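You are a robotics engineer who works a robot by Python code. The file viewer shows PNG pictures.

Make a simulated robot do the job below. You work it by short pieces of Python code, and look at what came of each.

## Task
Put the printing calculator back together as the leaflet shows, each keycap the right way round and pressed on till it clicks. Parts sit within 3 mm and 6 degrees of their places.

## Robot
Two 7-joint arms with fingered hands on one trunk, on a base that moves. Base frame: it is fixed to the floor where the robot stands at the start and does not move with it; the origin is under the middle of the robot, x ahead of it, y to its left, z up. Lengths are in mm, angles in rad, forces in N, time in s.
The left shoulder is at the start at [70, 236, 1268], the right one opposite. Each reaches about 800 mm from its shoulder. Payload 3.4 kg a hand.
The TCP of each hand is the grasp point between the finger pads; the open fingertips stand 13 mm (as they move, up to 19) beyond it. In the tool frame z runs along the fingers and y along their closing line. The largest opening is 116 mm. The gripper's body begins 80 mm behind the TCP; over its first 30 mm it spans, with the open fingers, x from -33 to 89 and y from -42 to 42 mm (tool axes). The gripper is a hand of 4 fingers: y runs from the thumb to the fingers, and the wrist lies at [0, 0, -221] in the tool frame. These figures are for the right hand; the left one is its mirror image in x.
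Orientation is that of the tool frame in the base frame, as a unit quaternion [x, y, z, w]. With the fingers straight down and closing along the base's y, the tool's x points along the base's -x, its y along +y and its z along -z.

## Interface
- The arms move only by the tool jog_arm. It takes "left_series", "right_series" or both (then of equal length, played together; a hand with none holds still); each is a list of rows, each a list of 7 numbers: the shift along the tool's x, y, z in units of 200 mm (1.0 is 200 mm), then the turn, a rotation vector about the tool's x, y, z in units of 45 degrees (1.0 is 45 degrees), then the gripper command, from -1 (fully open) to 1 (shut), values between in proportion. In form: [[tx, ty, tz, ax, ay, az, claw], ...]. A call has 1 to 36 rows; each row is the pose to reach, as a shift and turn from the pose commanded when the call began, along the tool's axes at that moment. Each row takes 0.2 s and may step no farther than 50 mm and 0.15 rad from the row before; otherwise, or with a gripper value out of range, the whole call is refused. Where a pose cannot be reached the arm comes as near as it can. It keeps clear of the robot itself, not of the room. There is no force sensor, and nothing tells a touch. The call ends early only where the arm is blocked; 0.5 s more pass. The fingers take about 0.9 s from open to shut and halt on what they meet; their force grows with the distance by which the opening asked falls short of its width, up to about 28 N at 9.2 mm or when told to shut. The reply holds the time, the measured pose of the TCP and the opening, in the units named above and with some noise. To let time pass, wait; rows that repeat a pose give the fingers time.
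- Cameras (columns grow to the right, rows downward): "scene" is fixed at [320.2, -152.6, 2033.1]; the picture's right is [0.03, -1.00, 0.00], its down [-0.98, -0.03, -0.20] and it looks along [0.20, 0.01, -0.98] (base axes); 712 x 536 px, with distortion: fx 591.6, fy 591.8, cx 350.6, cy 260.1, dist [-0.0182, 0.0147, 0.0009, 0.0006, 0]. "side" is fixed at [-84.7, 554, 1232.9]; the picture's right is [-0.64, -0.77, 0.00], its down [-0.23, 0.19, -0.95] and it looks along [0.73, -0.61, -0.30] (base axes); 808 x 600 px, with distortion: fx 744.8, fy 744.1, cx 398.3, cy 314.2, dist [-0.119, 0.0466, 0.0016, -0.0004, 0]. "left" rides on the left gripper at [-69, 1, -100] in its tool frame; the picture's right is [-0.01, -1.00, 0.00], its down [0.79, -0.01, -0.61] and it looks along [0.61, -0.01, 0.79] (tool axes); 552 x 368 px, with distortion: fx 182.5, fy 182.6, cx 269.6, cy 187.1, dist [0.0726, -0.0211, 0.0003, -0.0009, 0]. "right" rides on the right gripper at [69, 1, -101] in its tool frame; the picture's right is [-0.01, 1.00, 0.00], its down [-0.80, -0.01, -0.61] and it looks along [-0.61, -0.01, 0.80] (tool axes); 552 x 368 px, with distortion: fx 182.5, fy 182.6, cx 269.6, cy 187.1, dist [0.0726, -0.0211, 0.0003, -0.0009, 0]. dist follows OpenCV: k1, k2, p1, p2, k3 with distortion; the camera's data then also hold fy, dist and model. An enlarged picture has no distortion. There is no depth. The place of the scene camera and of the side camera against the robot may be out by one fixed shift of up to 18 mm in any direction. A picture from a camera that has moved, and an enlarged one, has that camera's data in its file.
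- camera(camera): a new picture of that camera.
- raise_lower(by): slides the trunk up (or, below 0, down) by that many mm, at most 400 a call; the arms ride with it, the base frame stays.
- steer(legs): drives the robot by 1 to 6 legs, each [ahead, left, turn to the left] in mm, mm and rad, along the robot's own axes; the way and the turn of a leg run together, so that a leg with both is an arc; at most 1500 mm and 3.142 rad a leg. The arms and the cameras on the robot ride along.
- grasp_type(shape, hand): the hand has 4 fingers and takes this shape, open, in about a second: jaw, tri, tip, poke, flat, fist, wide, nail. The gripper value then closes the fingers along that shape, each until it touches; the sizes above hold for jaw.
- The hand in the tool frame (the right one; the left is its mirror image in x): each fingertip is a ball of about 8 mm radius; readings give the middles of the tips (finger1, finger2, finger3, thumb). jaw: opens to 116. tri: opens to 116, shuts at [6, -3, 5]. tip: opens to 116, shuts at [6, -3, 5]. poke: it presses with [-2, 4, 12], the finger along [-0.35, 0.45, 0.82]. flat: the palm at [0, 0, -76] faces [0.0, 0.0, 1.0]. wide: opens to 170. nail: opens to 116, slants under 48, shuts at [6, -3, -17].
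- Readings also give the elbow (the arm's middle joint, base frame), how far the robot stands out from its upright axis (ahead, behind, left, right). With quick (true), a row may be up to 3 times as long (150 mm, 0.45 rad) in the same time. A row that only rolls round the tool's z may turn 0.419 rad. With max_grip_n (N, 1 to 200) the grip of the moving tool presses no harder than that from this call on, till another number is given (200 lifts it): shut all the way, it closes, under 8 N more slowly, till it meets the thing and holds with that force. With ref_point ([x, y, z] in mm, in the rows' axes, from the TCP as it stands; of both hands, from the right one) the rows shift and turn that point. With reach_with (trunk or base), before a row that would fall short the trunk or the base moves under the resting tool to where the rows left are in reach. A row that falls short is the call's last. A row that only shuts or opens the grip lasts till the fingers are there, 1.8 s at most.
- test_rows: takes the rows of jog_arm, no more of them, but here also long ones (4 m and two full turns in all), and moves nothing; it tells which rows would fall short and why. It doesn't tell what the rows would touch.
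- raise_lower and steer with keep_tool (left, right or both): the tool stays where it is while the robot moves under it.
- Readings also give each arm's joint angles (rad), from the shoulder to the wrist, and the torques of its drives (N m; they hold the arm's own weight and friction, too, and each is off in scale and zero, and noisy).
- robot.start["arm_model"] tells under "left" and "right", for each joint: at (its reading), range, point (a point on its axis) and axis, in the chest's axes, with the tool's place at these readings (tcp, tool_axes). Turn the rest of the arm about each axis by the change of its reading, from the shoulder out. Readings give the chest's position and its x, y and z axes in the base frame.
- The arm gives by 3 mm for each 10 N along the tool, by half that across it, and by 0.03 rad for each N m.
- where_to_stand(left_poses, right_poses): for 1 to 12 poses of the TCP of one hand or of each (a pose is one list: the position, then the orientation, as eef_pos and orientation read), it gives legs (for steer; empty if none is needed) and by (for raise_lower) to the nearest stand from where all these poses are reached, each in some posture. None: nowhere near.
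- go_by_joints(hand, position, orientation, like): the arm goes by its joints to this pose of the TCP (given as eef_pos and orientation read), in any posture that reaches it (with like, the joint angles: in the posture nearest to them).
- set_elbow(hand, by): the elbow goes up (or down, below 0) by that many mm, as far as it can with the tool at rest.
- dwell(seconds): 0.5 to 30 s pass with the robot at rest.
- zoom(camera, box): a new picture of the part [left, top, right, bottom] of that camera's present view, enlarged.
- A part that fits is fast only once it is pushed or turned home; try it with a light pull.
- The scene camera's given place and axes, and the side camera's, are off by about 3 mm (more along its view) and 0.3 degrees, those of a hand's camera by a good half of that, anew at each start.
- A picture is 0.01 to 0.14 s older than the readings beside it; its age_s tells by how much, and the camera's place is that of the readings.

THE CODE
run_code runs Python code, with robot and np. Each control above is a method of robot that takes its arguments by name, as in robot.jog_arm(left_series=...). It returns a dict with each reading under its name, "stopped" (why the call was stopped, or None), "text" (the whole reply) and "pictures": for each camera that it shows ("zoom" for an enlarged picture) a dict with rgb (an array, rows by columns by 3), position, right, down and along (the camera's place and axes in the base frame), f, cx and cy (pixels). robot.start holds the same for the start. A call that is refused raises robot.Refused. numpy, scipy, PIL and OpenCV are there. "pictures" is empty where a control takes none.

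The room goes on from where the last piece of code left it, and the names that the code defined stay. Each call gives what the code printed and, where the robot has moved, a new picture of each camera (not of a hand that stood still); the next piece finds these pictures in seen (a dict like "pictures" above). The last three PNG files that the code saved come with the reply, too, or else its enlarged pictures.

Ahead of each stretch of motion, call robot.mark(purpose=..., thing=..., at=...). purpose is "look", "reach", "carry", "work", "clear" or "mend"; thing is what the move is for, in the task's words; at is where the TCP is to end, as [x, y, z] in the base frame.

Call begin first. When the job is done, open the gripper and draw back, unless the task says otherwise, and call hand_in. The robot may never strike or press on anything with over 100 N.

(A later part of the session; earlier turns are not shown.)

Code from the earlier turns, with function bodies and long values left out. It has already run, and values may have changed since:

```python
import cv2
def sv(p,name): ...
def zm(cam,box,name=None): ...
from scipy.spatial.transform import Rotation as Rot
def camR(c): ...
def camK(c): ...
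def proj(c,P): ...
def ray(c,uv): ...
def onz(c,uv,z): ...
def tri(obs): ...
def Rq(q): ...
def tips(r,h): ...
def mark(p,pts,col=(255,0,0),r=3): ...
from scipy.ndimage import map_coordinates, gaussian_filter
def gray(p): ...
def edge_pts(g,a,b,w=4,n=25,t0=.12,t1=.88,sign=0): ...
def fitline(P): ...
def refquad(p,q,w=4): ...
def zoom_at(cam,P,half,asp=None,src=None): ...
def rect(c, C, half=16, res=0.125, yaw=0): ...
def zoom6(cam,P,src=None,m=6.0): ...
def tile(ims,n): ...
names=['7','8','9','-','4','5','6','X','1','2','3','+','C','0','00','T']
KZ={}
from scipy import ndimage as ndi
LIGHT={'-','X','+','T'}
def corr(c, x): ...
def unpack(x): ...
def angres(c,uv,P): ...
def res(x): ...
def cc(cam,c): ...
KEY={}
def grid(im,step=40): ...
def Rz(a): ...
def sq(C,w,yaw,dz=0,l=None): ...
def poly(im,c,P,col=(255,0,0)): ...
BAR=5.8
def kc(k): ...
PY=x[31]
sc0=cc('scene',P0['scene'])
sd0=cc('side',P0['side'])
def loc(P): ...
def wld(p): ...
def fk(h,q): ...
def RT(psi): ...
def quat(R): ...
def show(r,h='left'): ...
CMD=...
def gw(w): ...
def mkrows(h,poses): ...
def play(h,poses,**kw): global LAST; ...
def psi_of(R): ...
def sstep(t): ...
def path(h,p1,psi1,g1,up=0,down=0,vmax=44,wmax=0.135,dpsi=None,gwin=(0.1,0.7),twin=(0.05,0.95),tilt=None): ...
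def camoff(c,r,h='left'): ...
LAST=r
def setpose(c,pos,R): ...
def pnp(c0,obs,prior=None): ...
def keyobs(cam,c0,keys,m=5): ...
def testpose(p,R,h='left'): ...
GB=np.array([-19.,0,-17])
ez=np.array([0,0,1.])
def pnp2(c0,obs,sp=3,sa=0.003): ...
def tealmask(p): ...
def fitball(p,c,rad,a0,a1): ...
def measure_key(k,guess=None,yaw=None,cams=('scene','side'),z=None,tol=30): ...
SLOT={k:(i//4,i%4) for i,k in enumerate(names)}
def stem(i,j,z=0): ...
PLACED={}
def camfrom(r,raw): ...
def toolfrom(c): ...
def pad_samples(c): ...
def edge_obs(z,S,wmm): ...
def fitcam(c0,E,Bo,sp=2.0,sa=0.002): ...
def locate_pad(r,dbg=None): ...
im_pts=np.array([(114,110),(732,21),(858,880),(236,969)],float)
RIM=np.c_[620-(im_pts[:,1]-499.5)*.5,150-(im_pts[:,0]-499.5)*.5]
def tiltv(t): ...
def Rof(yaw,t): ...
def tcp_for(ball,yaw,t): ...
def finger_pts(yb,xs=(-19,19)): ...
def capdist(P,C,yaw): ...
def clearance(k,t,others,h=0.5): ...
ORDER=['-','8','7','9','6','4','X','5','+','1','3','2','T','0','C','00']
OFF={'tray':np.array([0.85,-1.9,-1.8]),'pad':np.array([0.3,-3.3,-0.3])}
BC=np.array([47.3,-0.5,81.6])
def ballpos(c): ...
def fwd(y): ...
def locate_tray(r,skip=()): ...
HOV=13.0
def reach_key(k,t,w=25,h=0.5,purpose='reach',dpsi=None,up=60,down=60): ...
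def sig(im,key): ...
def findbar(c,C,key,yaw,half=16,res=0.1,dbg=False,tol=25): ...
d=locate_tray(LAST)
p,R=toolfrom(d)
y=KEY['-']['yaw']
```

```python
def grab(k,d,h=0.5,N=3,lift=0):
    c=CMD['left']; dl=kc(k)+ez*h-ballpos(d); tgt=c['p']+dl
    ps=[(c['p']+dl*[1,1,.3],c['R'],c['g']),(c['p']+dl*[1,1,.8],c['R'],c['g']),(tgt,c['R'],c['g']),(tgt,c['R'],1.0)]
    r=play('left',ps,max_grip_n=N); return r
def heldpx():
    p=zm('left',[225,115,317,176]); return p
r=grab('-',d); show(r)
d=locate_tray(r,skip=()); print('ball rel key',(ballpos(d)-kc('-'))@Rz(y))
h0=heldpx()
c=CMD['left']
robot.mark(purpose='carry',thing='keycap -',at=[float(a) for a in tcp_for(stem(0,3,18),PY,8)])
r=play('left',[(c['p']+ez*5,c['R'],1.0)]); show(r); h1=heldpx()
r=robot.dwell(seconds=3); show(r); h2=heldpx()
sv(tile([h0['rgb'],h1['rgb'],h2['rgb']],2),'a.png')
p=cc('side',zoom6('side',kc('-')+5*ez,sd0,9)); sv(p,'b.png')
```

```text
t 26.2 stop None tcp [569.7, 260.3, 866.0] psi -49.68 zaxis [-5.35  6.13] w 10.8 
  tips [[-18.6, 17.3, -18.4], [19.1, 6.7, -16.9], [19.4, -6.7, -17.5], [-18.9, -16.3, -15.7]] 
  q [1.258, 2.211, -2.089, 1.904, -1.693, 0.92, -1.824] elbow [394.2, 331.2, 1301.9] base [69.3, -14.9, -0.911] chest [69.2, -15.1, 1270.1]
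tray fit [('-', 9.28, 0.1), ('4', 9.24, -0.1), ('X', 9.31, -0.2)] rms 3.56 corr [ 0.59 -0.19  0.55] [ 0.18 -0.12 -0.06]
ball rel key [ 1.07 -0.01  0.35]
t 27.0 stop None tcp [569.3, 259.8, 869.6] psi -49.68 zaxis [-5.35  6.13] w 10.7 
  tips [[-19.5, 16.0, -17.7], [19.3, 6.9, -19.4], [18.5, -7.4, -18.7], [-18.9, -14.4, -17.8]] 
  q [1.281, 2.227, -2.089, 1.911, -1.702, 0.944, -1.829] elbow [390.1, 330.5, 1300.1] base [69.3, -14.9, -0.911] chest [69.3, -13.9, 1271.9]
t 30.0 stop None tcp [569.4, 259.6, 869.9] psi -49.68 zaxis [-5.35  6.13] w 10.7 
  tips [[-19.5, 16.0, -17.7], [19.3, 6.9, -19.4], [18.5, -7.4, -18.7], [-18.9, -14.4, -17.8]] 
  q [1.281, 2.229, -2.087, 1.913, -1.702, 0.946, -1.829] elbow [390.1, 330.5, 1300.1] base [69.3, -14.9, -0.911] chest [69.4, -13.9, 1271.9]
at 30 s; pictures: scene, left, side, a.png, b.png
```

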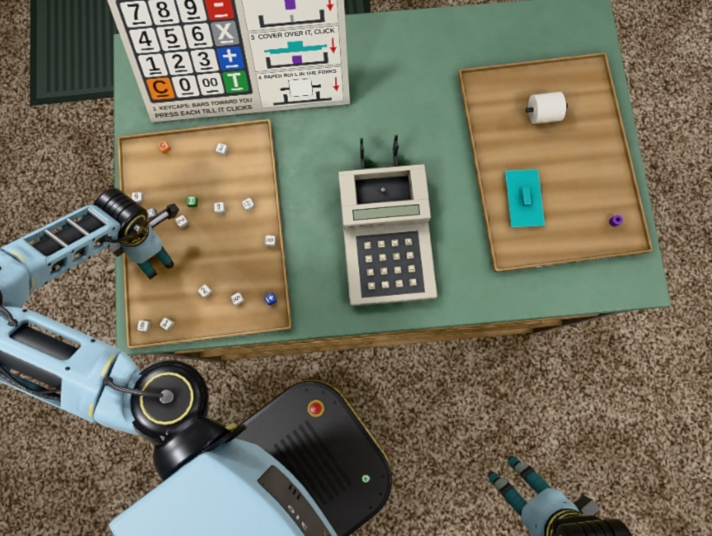

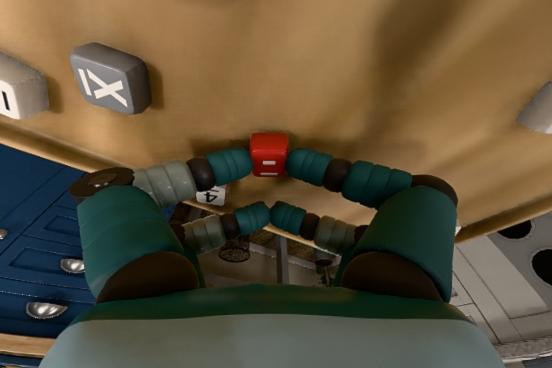

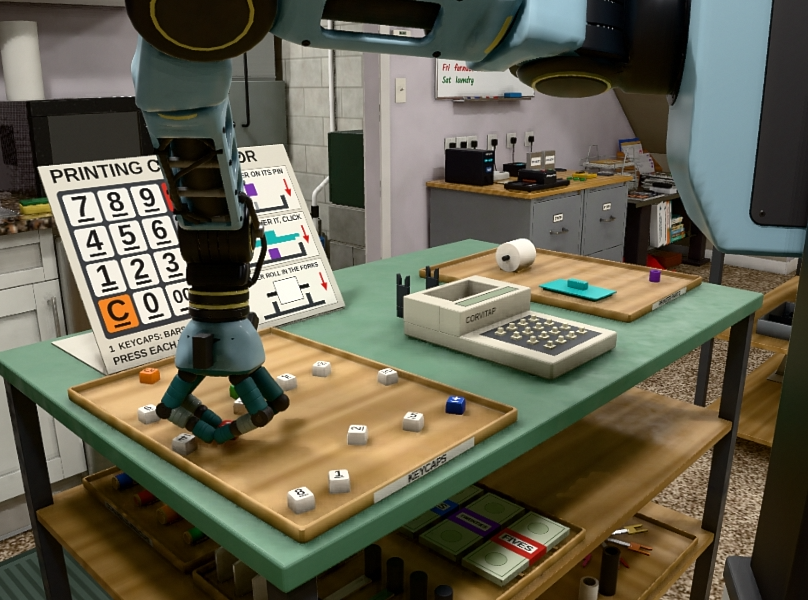

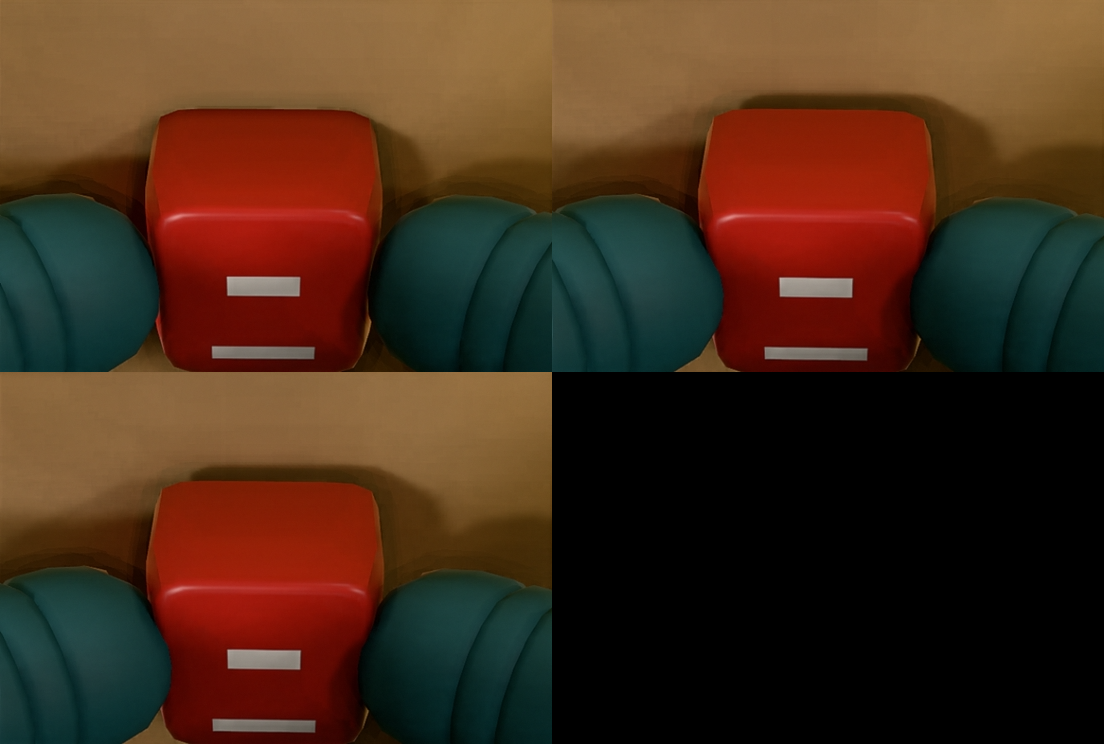

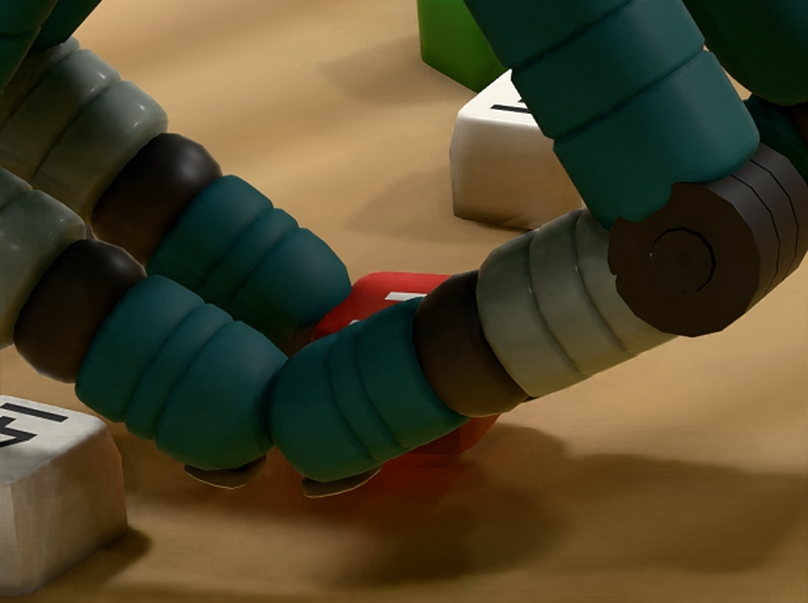

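```python
LN=lambda k: 9.13 if k in LIGHT else 8.97
def held(k,d,h,dbg=None):
    """centre of the held cap's top, heading; h: expected height of the balls over the top"""
    p,R=toolfrom(d); y=psi_of(R); C=ballpos(d)-ez*h
    z=setpose(zm('left',[225,120,317,190]),d['position'],camR(d))
    b=findbar(z,C,k,y,half=12,tol=12)
    if b is None: print('no bar'); sv(z,'b.png'); return None
    dz=(d['position'][2]-C[2])*(1-LN(k)/b[2])
    top=b[0]+BAR*fwd(b[1])
    print('held: L %.3f (height hint %+.2f)'%(b[2],dz),'top rel balls',(top-ballpos(d))@Rz(y),'yaw rel hand %.2f'%np.degrees(b[1]-y))
    if dbg:
        im=z['rgb'].copy(); poly(im,z,sq(top,17,b[1]),(0,255,0)); poly(im,z,sq(top,20,b[1],-14),(0,0,255)); sv(im,dbg)
    return top,b[1],dz
def carry_key(k,t,h,zb=15,up=55,down=70,dpsi=None):
    i,j=SLOT[k]; tgt=tcp_for(stem(i,j,zb+14+h),PY,t)-OFF['pad']
    robot.mark(purpose='carry',thing='keycap '+k,at=[float(a) for a in tcp_for(stem(i,j,20+h),PY,t)])
    ps=path('left',tgt,PY,1.0,up=up,down=down,tilt=tiltv(t),twin=(0.08,0.85),dpsi=dpsi)
    tx=robot.test_rows(left_series=mkrows('left',ps))['text'].split('\n')[0]
    assert tx.startswith('every'),tx
    r=play('left',ps); show(r); return r
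def look_place(k,h,dbg=True):
    i,j=SLOT[k]; d=locate_pad(LAST); p,R=toolfrom(d); print('offset',p-CMD['left']['p'])
    H=held(k,d,h,'b.png' if dbg else None)
    if H is None: return d,None
    top,y,dz=H; print('cap top rel stem foot',loc(top)-loc(stem(i,j)),'yaw err %.2f'%np.degrees(y-PY))
    if dbg:
        s=cc('side',zoom6('side',stem(i,j,18),sd0,10)); im=s['rgb'].copy()
        poly(im,s,sq(top,17,y),(0,255,0)); poly(im,s,sq(top,20,y,-14),(0,0,255)); poly(im,s,sq(stem(i,j,9.2),6,PY),(255,0,0)); sv(im,'a.png')
    return d,H
r=carry_key('-',8,0.4)
d,H=look_place('-',0.4)
```

```text
t 34.2 stop None tcp [583.6, -257.7, 902.2] psi 6.55 zaxis [-7.85 -0.91] w 10.1 
  tips [[-19.2, 15.2, -18.1], [19.3, 6.9, -19.4], [18.5, -7.4, -18.7], [-19.0, -15.9, -17.0]] 
  q [1.339, 0.838, -1.693, 1.405, -1.536, 1.251, 0.0] elbow [564.2, 33.3, 1221.5] base [69.3, -14.9, -0.911] chest [70.8, -16.9, 1269.1]
pad fit: edges 275 bars 0 rms 0.34 corr [ 2.21 -0.5   0.76] [ 0.03 -0.08  0.02] sd [0.18 0.16 0.1 ]
offset [ 2.73 -2.65 -1.02]
held: L 9.172 (height hint +0.35) top rel balls [-0.52  0.24 -0.4 ] yaw rel hand 2.04
cap top rel stem foot [ 1.94  0.65 28.32] yaw err 2.13
at 34 s; pictures: scene, left, side, b.png, a.png
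```

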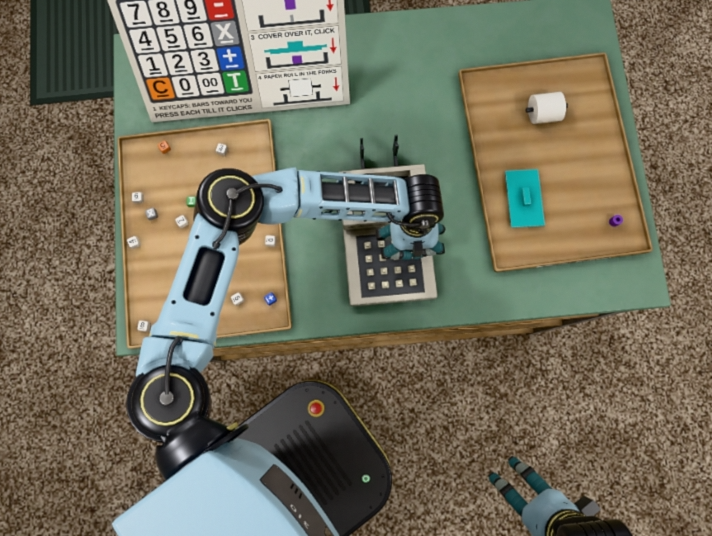

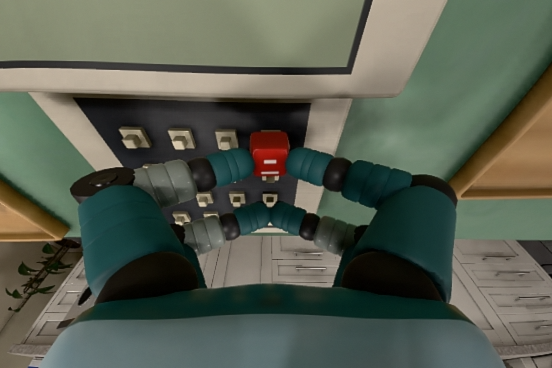

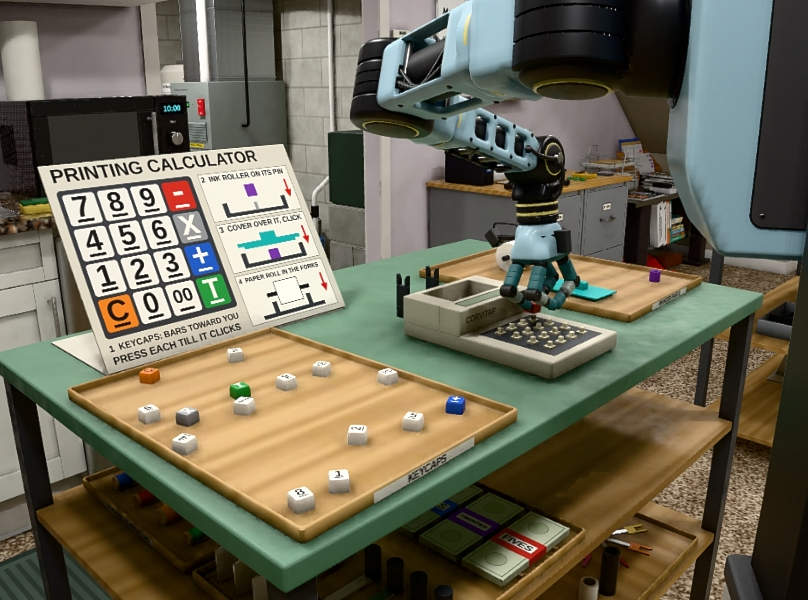

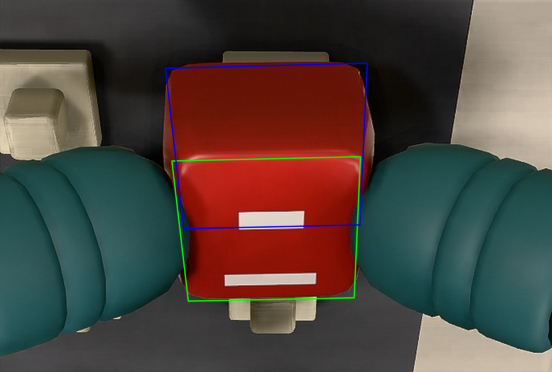

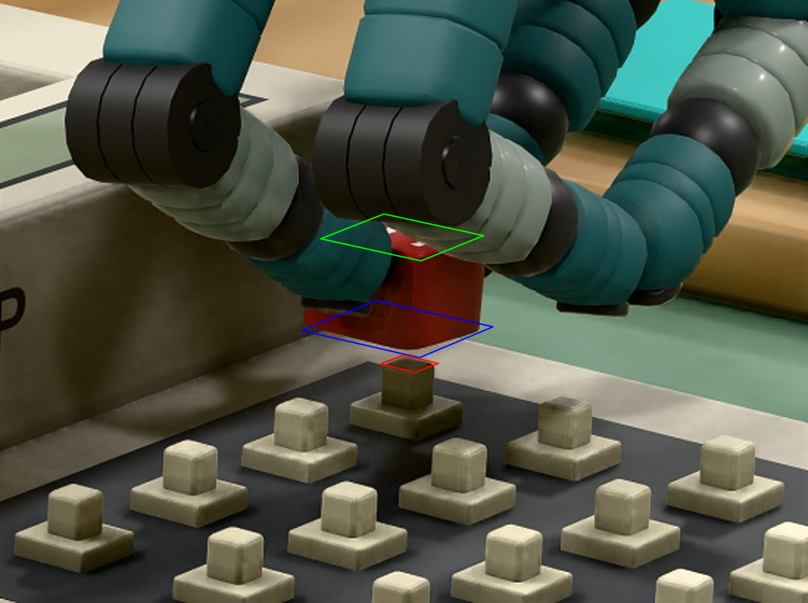

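```python
c=CMD['left']; dl=Rz(PY)@np.array([-2.2,-0.25,0])
ps=[(c['p']+dl-ez*2,c['R'],1.0),(c['p']+dl-ez*4,c['R'],1.0),(c['p']+dl-ez*6,c['R'],1.0),(c['p']+dl-ez*7.5,c['R'],1.0)]
r=play('left',ps); show(r)
d,H=look_place('-',0.1)
```

```text
t 35.2 stop None tcp [580.9, -259.3, 894.8] psi 6.55 zaxis [-7.85 -0.91] w 10.2 
  tips [[-19.3, 15.7, -18.3], [19.3, 6.9, -19.4], [18.5, -7.4, -18.7], [-18.4, -14.9, -16.7]] 
  q [1.326, 0.829, -1.695, 1.396, -1.541, 1.239, 0.002] elbow [562.3, 30.7, 1216.4] base [69.3, -14.9, -0.911] chest [70.8, -17.0, 1269.1]
pad fit: edges 258 bars 0 rms 0.31 corr [ 1.4  -0.53  0.  ] [ 0.03 -0.09  0.02] sd [0.16 0.15 0.09]
offset [ 2.65 -2.85 -0.41]
held: L 9.158 (height hint +0.23) top rel balls [-0.26  0.25 -0.1 ] yaw rel hand 0.73
cap top rel stem foot [-0.1   0.2  21.73] yaw err 0.81
at 35 s; pictures: scene, left, side, b.png, a.png
```

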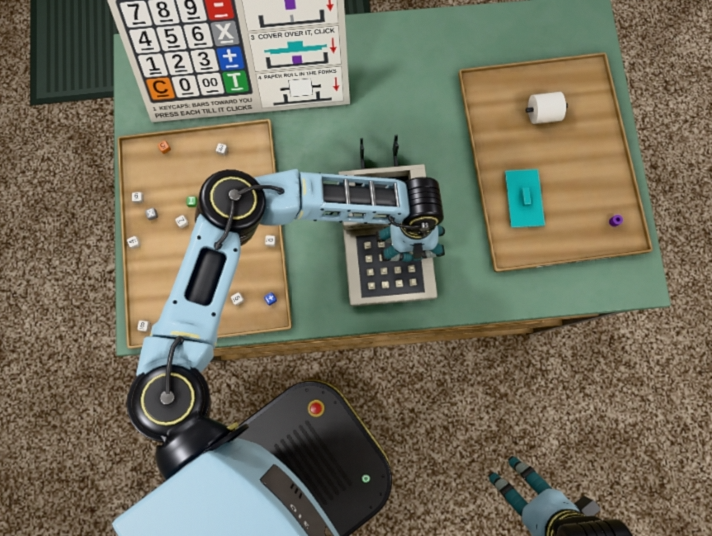

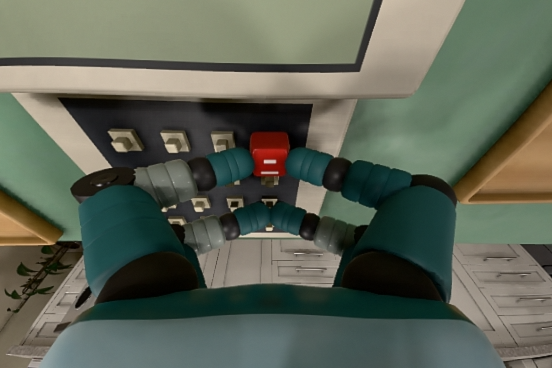

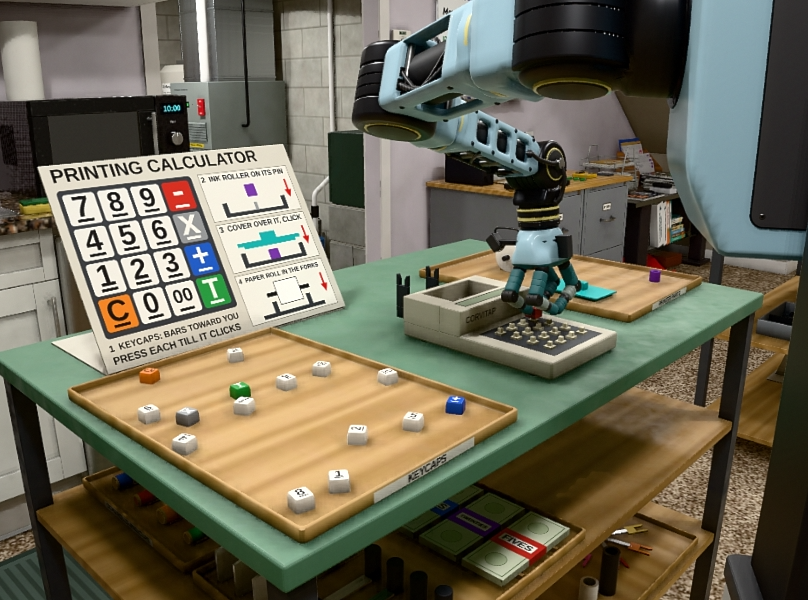

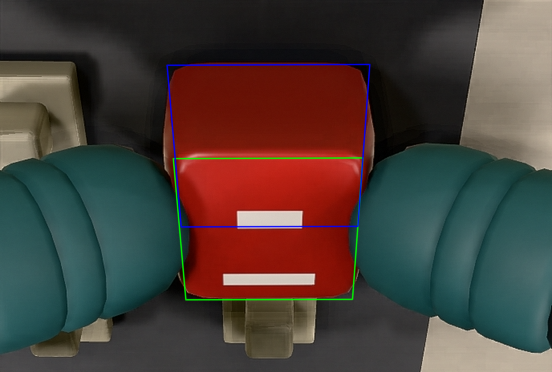

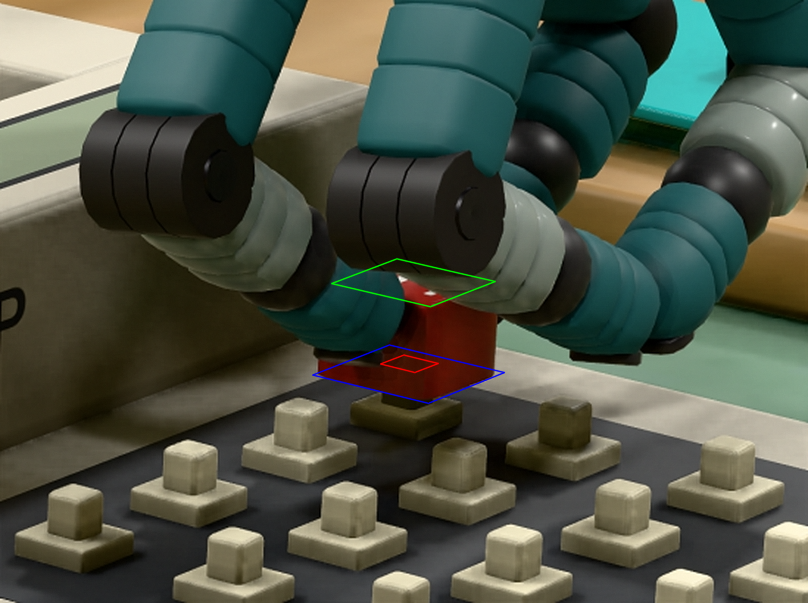

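```python
c=CMD['left']
r=play('left',[(c['p'],c['R'],gw(23))]); show(r)
def seat_look(k,name='a.png',z=17):
    i,j=SLOT[k]; s=cc('side',zoom6('side',stem(i,j,14),sd0,10)); im=s['rgb'].copy(); top=stem(i,j,z)
    poly(im,s,sq(top,17,PY),(0,255,0)); poly(im,s,sq(top,20,PY,-14),(0,0,255)); sv(im,name)
seat_look('-')
d=locate_pad(LAST); H=held('-',d,ballpos(d)[2]-stem(0,3,17)[2],'b.png'); print(loc(H[0])-loc(stem(0,3)))
```

```text
t 36.3 stop None tcp [580.7, -259.2, 894.6] psi 6.55 zaxis [-7.74 -0.9 ] w 22.9 
  tips [[-18.7, 19.3, -16.7], [18.1, 18.9, -17.5], [18.8, -18.1, -16.8], [-18.3, -20.4, -16.0]] 
  q [1.326, 0.829, -1.696, 1.396, -1.543, 1.237, 0.003] elbow [562.3, 30.7, 1216.4] base [69.3, -14.9, -0.911] chest [70.8, -17.0, 1269.1]
pad fit: edges 300 bars 0 rms 0.31 corr [ 1.5  -0.72 -0.05] [-0.05 -0.09  0.01] sd [0.15 0.14 0.09]
held: L 9.342 (height hint +1.79) top rel balls [-1.63  0.11 -4.65] yaw rel hand -0.13
[-1.62  0.09 17.  ]
at 36 s; pictures: scene, left, side, a.png, b.png
```

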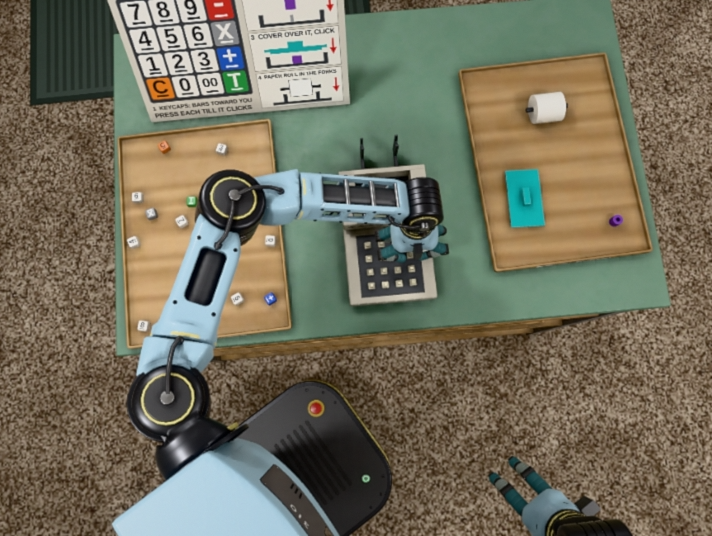

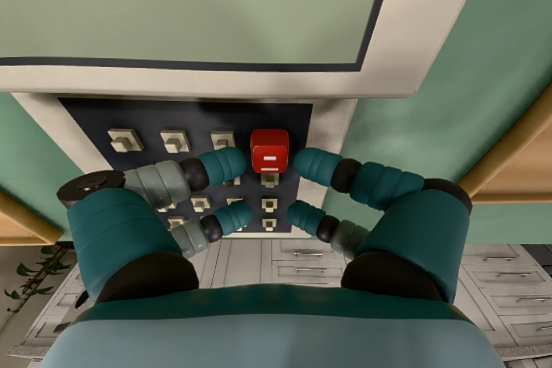

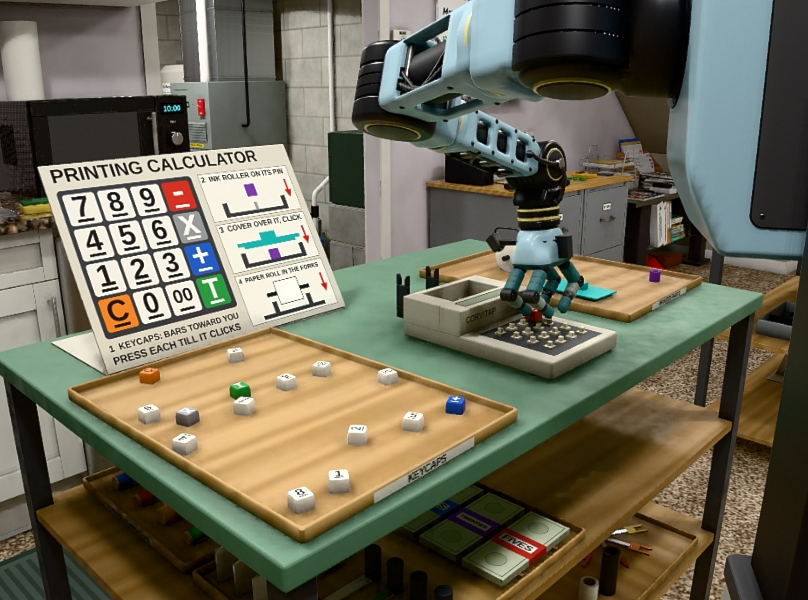

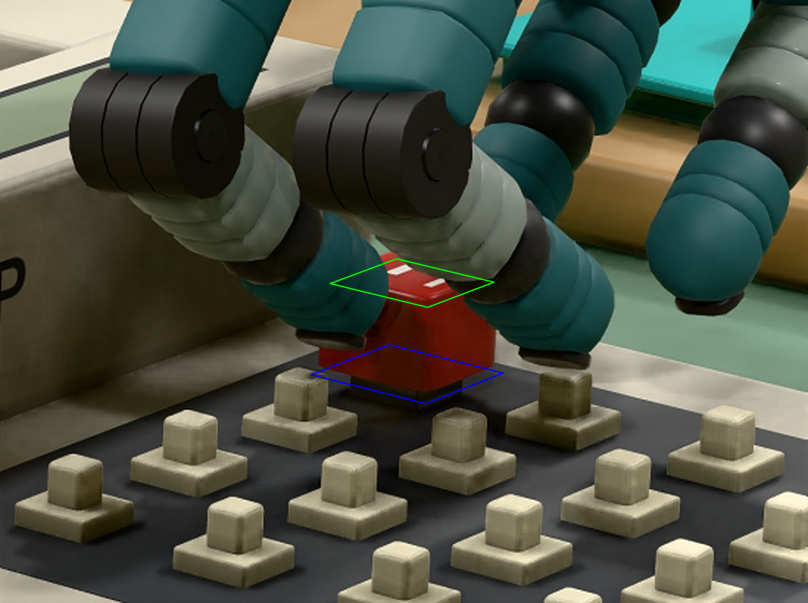

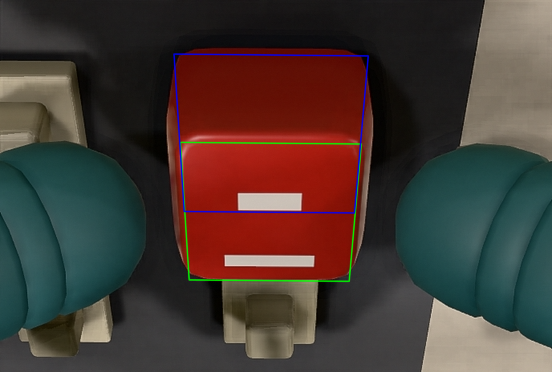

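```python
c=CMD['left']; b0=ballpos(d); print(loc(b0)-loc(stem(0,3)))
def at_ball(z,dx=0): return c['p']+(stem(0,3,z)+dx*fwd(PY)-b0)
robot.mark(purpose='work',thing='keycap -',at=[float(a) for a in at_ball(24)])
ps=[(at_ball(28,-.5),c['R'],c['g']),(at_ball(32,-1),c['R'],c['g']),(at_ball(32.3,-1),c['R'],gw(10)),(at_ball(32.3,-1),c['R'],1.0),(at_ball(28.5,-1),c['R'],1.0),(at_ball(26,-1),c['R'],1.0),(at_ball(24,-1),c['R'],1.0)]
r=play('left',ps,max_grip_n=20); show(r); print(r['left_joint torques'])
seat_look('-')
d2=locate_pad(LAST); print(loc(ballpos(d2))-loc(stem(0,3)))
z=setpose(zm('left',[225,120,317,190]),d2['position'],camR(d2)); im=z['rgb'].copy(); top=stem(0,3,17); poly(im,z,sq(top,17,PY),(0,255,0)); poly(im,z,sq(top,20,PY,-14),(0,0,255)); sv(im,'b.png')
```

```text
[ 0.01 -0.02 21.65]
t 39.5 stop None tcp [579.8, -258.9, 897.5] psi 6.55 zaxis [-7.74 -0.9 ] w 0.0 
  tips [[-18.5, 5.2, -19.1], [18.5, 5.1, -18.1], [18.9, -5.2, -18.2], [-19.2, -5.2, -19.0]] 
  q [1.328, 0.834, -1.693, 1.412, -1.546, 1.243, 0.012] elbow [565.3, 31.6, 1221.6] base [69.3, -14.9, -0.911] chest [70.7, -16.8, 1269.1]
[12.21, 0.23, 7.64, 1.78, 0.08, 0.18, 0.03]
pad fit: edges 213 bars 0 rms 0.29 corr [ 1.15 -0.36  1.17] [-0.04 -0.1  -0.  ] sd [0.18 0.17 0.1 ]
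[-1.96  0.73 23.94]
at 39 s; pictures: scene, left, side, a.png, b.png
```

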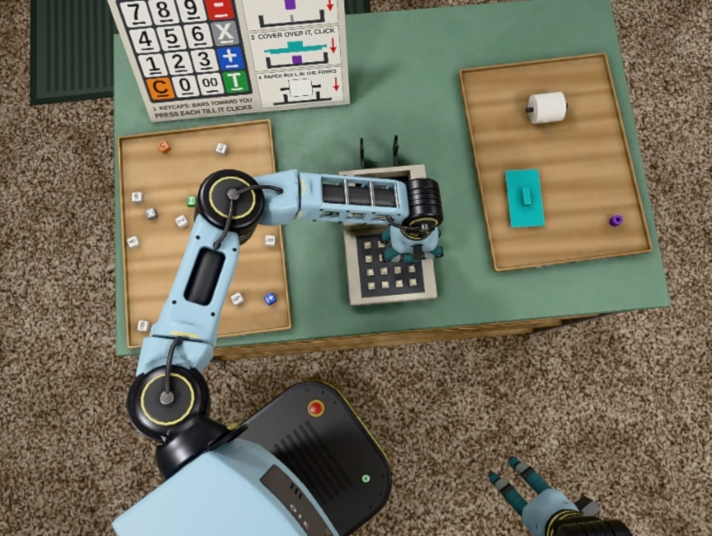

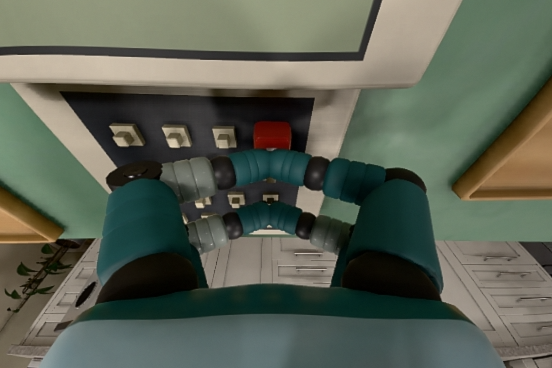

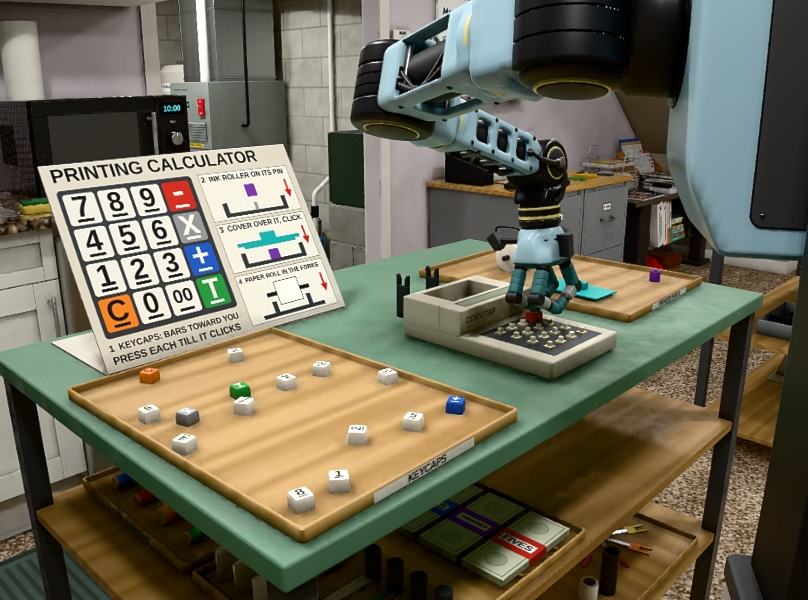

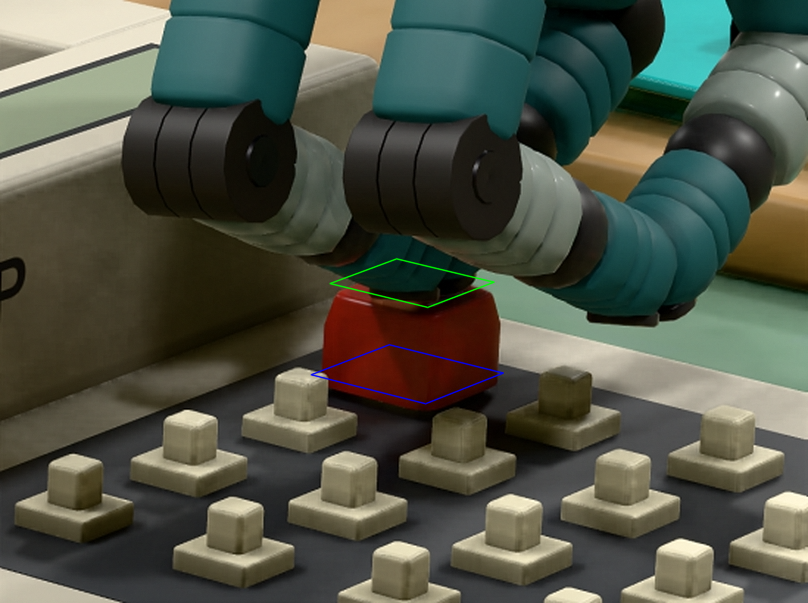

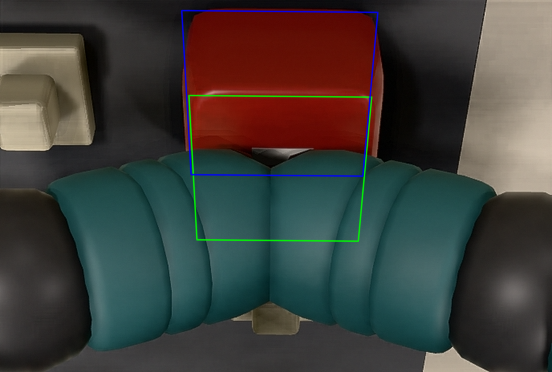

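```python
ps=[(at_ball(22.3,-.5),c['R'],1.0),(at_ball(21,-.5),c['R'],1.0)]
r=play('left',ps); show(r); print(r['left_joint torques'])
seat_look('-')
d2=locate_pad(LAST); print(loc(ballpos(d2))-loc(stem(0,3)))
z=setpose(zm('left',[225,120,317,190]),d2['position'],camR(d2)); im=z['rgb'].copy(); top=stem(0,3,17); poly(im,z,sq(top,17,PY),(0,255,0)); poly(im,z,sq(top,20,PY,-14),(0,0,255)); sv(im,'b.png')
```

```text
t 40.5 stop None tcp [580.2, -257.6, 895.9] psi 6.44 zaxis [-7.74 -0.89] w 0.0 
  tips [[-18.5, 5.2, -19.1], [18.5, 5.1, -18.1], [18.7, -5.6, -16.7], [-19.2, -5.2, -19.0]] 
  q [1.325, 0.834, -1.693, 1.408, -1.548, 1.239, 0.01] elbow [561.3, 34.0, 1216.7] base [69.3, -14.9, -0.911] chest [70.7, -16.9, 1270.8]
[10.93, -0.67, 6.97, 0.56, -0.01, 0.24, -0.05]
pad fit: edges 222 bars 0 rms 0.31 corr [2.02 0.47 1.17] [ 0.1  -0.06 -0.07] sd [0.17 0.16 0.09]
[-1.8   1.01 22.78]
at 40 s; pictures: scene, side, a.png, b.png
```

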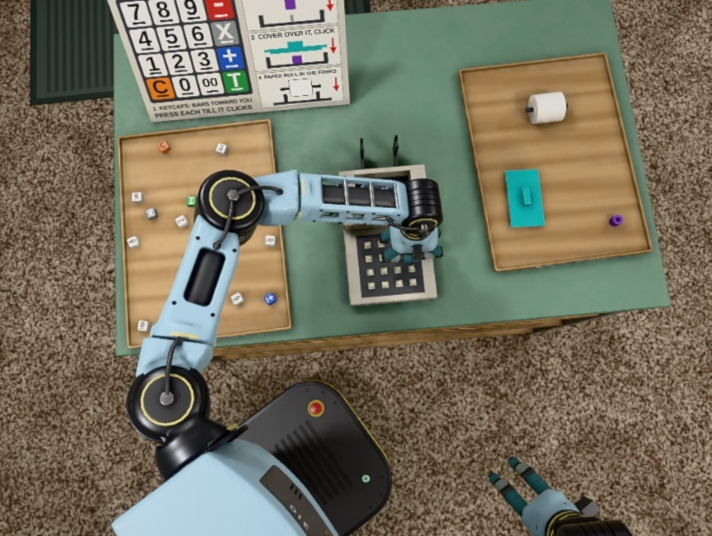

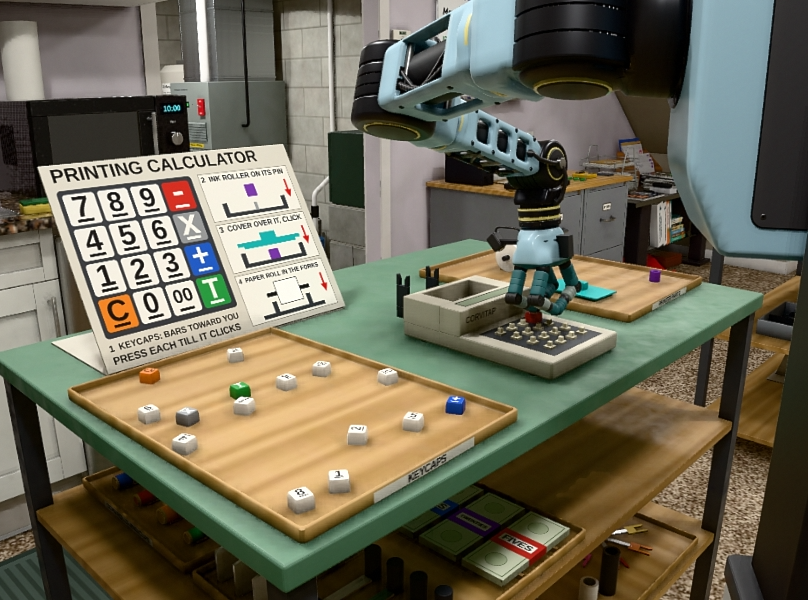

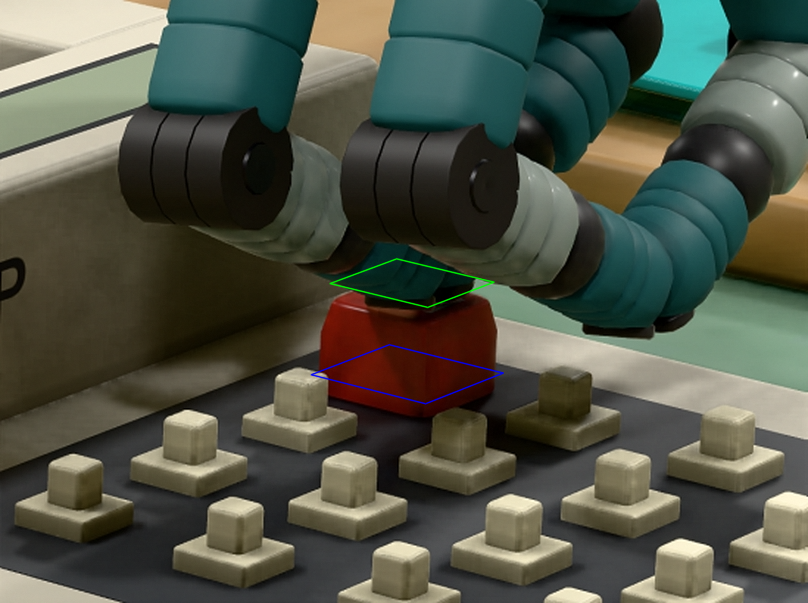

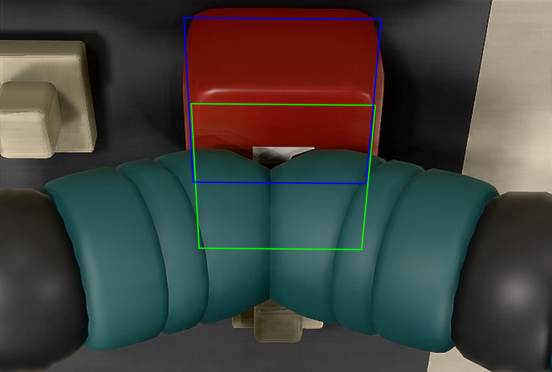

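```python
ps=[(at_ball(26,-.2),c['R'],1.0),(at_ball(29,0),c['R'],gw(12)),(at_ball(29,0),c['R'],gw(24))]
r=play('left',ps); show(r)
seat_look('-')
d=locate_pad(LAST); print(loc(ballpos(d))-loc(stem(0,3)))
z=setpose(zm('left',[225,100,317,170]),d['position'],camR(d))
for zz in(15,17):
    b=findbar(z,stem(0,3,zz),'-',PY,half=12,tol=12); print(zz,loc(b[0]+BAR*fwd(b[1]))-loc(stem(0,3)),np.degrees(b[1]-PY),b[2])
sv(z,'b.png')
```

```text
t 41.6 stop None tcp [580.0, -258.6, 901.6] psi 6.54 zaxis [-7.86 -0.79] w 24.2 
  tips [[-19.2, 21.2, -16.4], [18.9, 18.8, -17.7], [18.5, -20.1, -16.6], [-19.3, -19.3, -17.8]] 
  q [1.335, 0.841, -1.688, 1.415, -1.541, 1.255, 0.01] elbow [563.4, 31.6, 1218.3] base [69.3, -14.9, -0.911] chest [70.0, -17.4, 1269.9]
pad fit: edges 316 bars 0 rms 0.35 corr [ 1.54 -0.52 -0.89] [ 0.04 -0.05  0.03] sd [0.16 0.15 0.09]
[-0.01  0.51 29.25]
Traceback (most recent call last):
  File "code39", line 8, in <module>
    b=findbar(z,stem(0,3,zz),'-',PY,half=12,tol=12); print(zz,loc(b[0]+BAR*fwd(b[1]))-loc(stem(0,3)),np.degrees(b[1]-PY),b[2])
                                                                  ~^^^
TypeError: 'NoneType' object is not subscriptable
at 42 s; pictures: scene, left, side, a.png
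```

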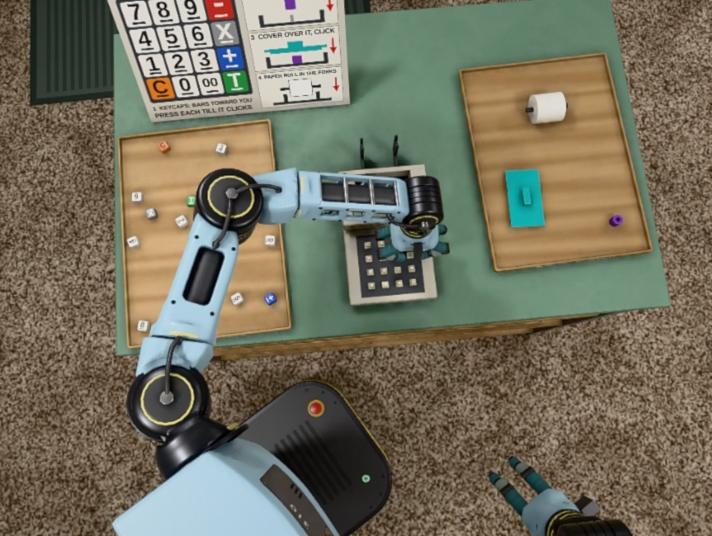

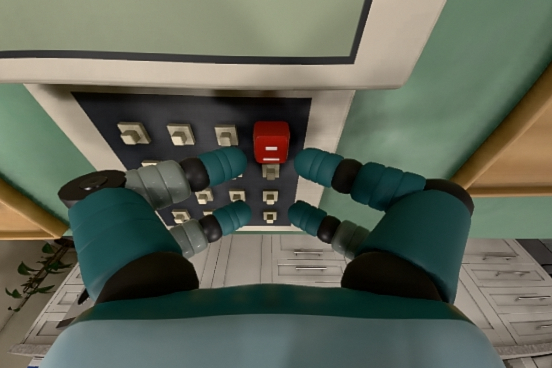

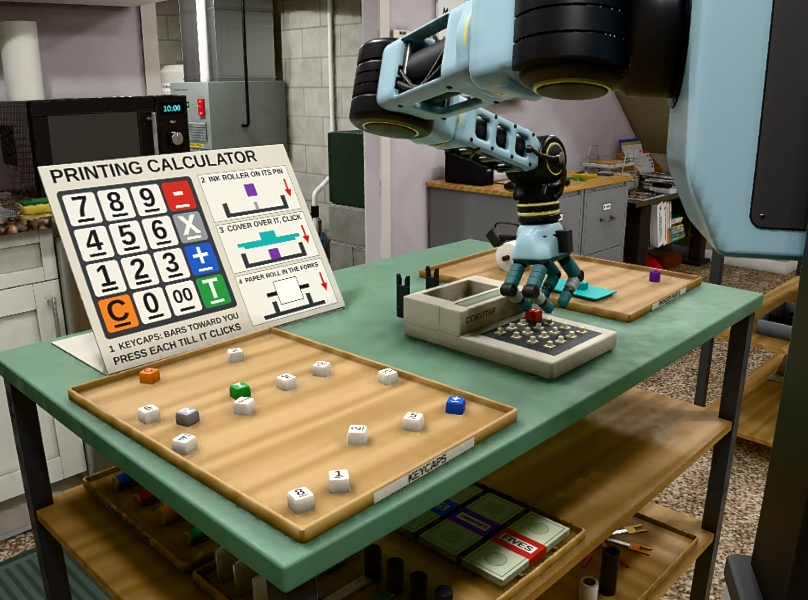

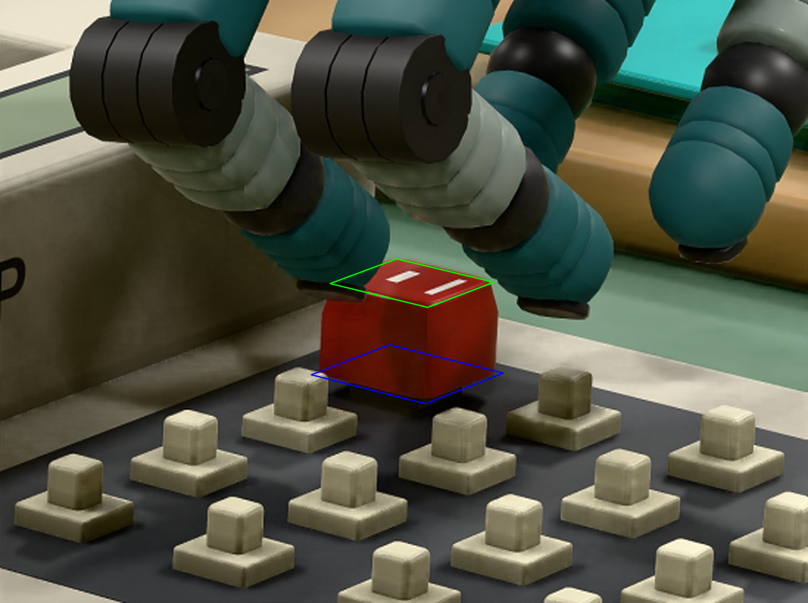

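```python
sv(z,'b.png'); im=rect(z,stem(0,3,17),12,0.1,PY); s_=sig(im,'-'); sv(np.hstack([im,np.repeat((s_*255).astype(np.uint8)[...,None],3,2)]),'a.png')
s=cc('side',zoom6('side',stem(0,3,14),sd0,8)); print(findbar(s,stem(0,3,17),'-',PY,half=12,tol=12))
```

```text
(array([ 597.96, -260.53,  903.78]), np.float64(0.11107996952538679), np.float64(9.32460235517187), np.float64(1.4876088399214522))
at 42 s; pictures: b.png, a.png
```

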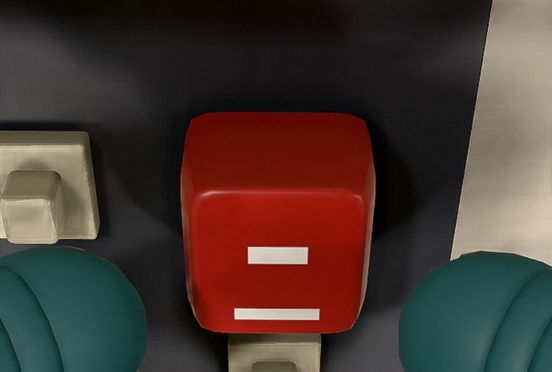

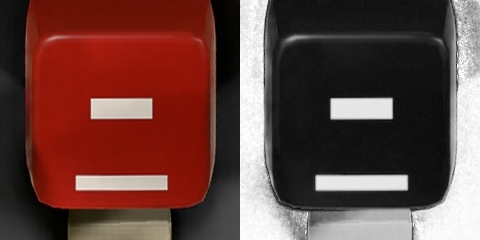

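```python
def findbar(c,C,key,yaw,half=16,res=0.1,dbg=False,tol=25,rad=5):
    im=rect(c,C,half,res,yaw); n=im.shape[0]
    g=gaussian_filter(sig(im,key),0.8); k=int(3.0/res)|1
    th=cv2.morphologyEx(g,cv2.MORPH_TOPHAT,cv2.getStructuringElement(cv2.MORPH_ELLIPSE,(k,k)))
    m0=int(n/2-8/res); top=np.percentile(th[m0:n-m0,m0:n-m0],98); cand=[]
    for frac in (0.5,0.62,0.4,0.75,0.3,0.22):
        lab,m=ndi.label(th>top*frac); ar=np.bincount(lab.ravel())*res*res
        for i in np.nonzero((ar>6)&(ar<24))[0]:
            if i==0: continue
            yy,xx=np.nonzero(lab==i); P=(np.c_[xx,yy]-(n-1)/2)*res; w,v=np.linalg.eigh(np.cov(P.T))
            Lh,Wd=np.sqrt(12*w[1]),np.sqrt(12*w[0]); ang=np.arctan(v[1,1]/(v[0,1]+1e-9)); mu=P.mean(0); e=np.hypot(mu[0],mu[1]-BAR)
            if 7.6<Lh<10.6 and 0.7<Wd<2.2 and abs(np.degrees(ang))<tol and ar[i]/(Lh*Wd)>0.85 and e<rad:
                cand.append((e*.3+abs(Lh-9)+abs(Wd-1.4),mu,ang,Lh,Wd))
    gl=gaussian_filter(gray(im),0.7)*(1 if key in LIGHT else -1)
    for _,mu,ang,Lh,Wd in sorted(cand,key=lambda a:a[0]):
        ok=True
        for it in range(2):
            t=np.array([np.cos(ang),np.sin(ang)]); nn=np.array([-t[1],t[0]]); px=lambda a,b:(mu+a*t+b*nn)/res+(n-1)/2
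            E1=edge_pts(gl,px(-4,-Wd/2),px(4,-Wd/2),5,30,0,1,1); E2=edge_pts(gl,px(4,Wd/2),px(-4,Wd/2),5,30,0,1,1)
            E3=edge_pts(gl,px(Lh/2,-.3),px(Lh/2,.3),6,4,0,1,1); E4=edge_pts(gl,px(-Lh/2,.3),px(-Lh/2,-.3),6,4,0,1,1)
            if min(len(E1),len(E2))<10 or min(len(E3),len(E4))<2: ok=False; break
            lc=lambda E:np.c_[((E-(n-1)/2)*res-mu)@t,((E-(n-1)/2)*res-mu)@nn]
            f1=np.polyfit(*lc(E1).T,1); f2=np.polyfit(*lc(E2).T,1); a3=np.median(lc(E3)[:,0]); a4=np.median(lc(E4)[:,0])
            mu=mu+t*(a3+a4)/2+nn*(f1[1]+f2[1])/2; ang+=np.arctan((f1[0]+f2[0])/2); Lh=a3-a4; Wd=f2[1]-f1[1]
        if ok and 8.2<Lh<10:
            ex=fwd(yaw); ey=np.array([-ex[1],ex[0],0])
            return np.array(C,float)-mu[1]*ex-mu[0]*ey,yaw-ang,Lh,Wd
    return None
def seat(k,d=None,scene=False,z=17):
    """triangulated place of a cap on its stem, in the calculator's frame from the stem foot"""
    i,j=SLOT[k]; C=stem(i,j,z); cs=[('side',cc('side',zoom6('side',C,sd0,8)))]
    if d is not None: cs.append(('hand',setpose(zoom6('left',C,d,5),d['position'],camR(d))))
    if scene: cs.append(('scene',cc('scene',zoom6('scene',C,sc0,7))))
    o=[]; s=k+':'; ys=[]
    for n,c in cs:
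        b=findbar(c,C,k,PY,half=13,tol=12,rad=7)
        if b: o.append((c,proj(c,b[0])[0])); ys.append(b[1]); s+=' %s %s yaw %.1f L %.2f;'%(n,(loc(b[0]+BAR*fwd(b[1]))-loc(stem(i,j)))[:2],np.degrees(b[1]-PY),b[2])
        else: s+=' %s none;'%n
    if len(o)>1:
        P,e=tri(o); s+=' => %s'%(loc(P+BAR*fwd(ys[-1]))-loc(stem(i,j))); print(s); return P,ys[-1]
    print(s)
seat('-',d)
c=CMD['left']; b0=ballpos(d)
robot.mark(purpose='work',thing='keycap -',at=[float(a) for a in at_ball(20)])
ps=[(at_ball(24),c['R'],c['g']),(at_ball(19),c['R'],c['g']),(at_ball(17.5),c['R'],c['g']),(at_ball(17.5),c['R'],1.0),(at_ball(18.5),c['R'],1.0),(at_ball(20.5),c['R'],1.0)]
r=play('left',ps,max_grip_n=3); show(r)
d=locate_pad(LAST); print(loc(ballpos(d))-loc(stem(0,3))); seat('-',d); seat_look('-')
```

```text
-: side [ 1.22 -2.01] yaw 0.0 L 9.37; hand [-0.48 -0.14] yaw 0.2 L 9.17; => [ 0.01 -0.14 17.69]
t 44.0 stop None tcp [580.0, -258.7, 894.3] psi 6.54 zaxis [-7.97 -0.8 ] w 10.3 
  tips [[-18.5, 14.1, -17.5], [18.3, 6.6, -18.1], [19.2, -7.7, -17.6], [-19.8, -16.1, -18.4]] 
  q [1.318, 0.829, -1.691, 1.398, -1.548, 1.237, 0.005] elbow [564.7, 28.4, 1215.5] base [69.3, -14.9, -0.911] chest [70.0, -17.2, 1269.9]
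pad fit: edges 258 bars 0 rms 0.30 corr [ 1.46 -1.49  1.22] [ 0.09 -0.04  0.04] sd [0.16 0.14 0.09]
[-0.75  0.48 19.68]
-: side none; hand [-0.57 -0.15] yaw 0.2 L 9.17;
at 44 s; pictures: scene, left, side, a.png
```

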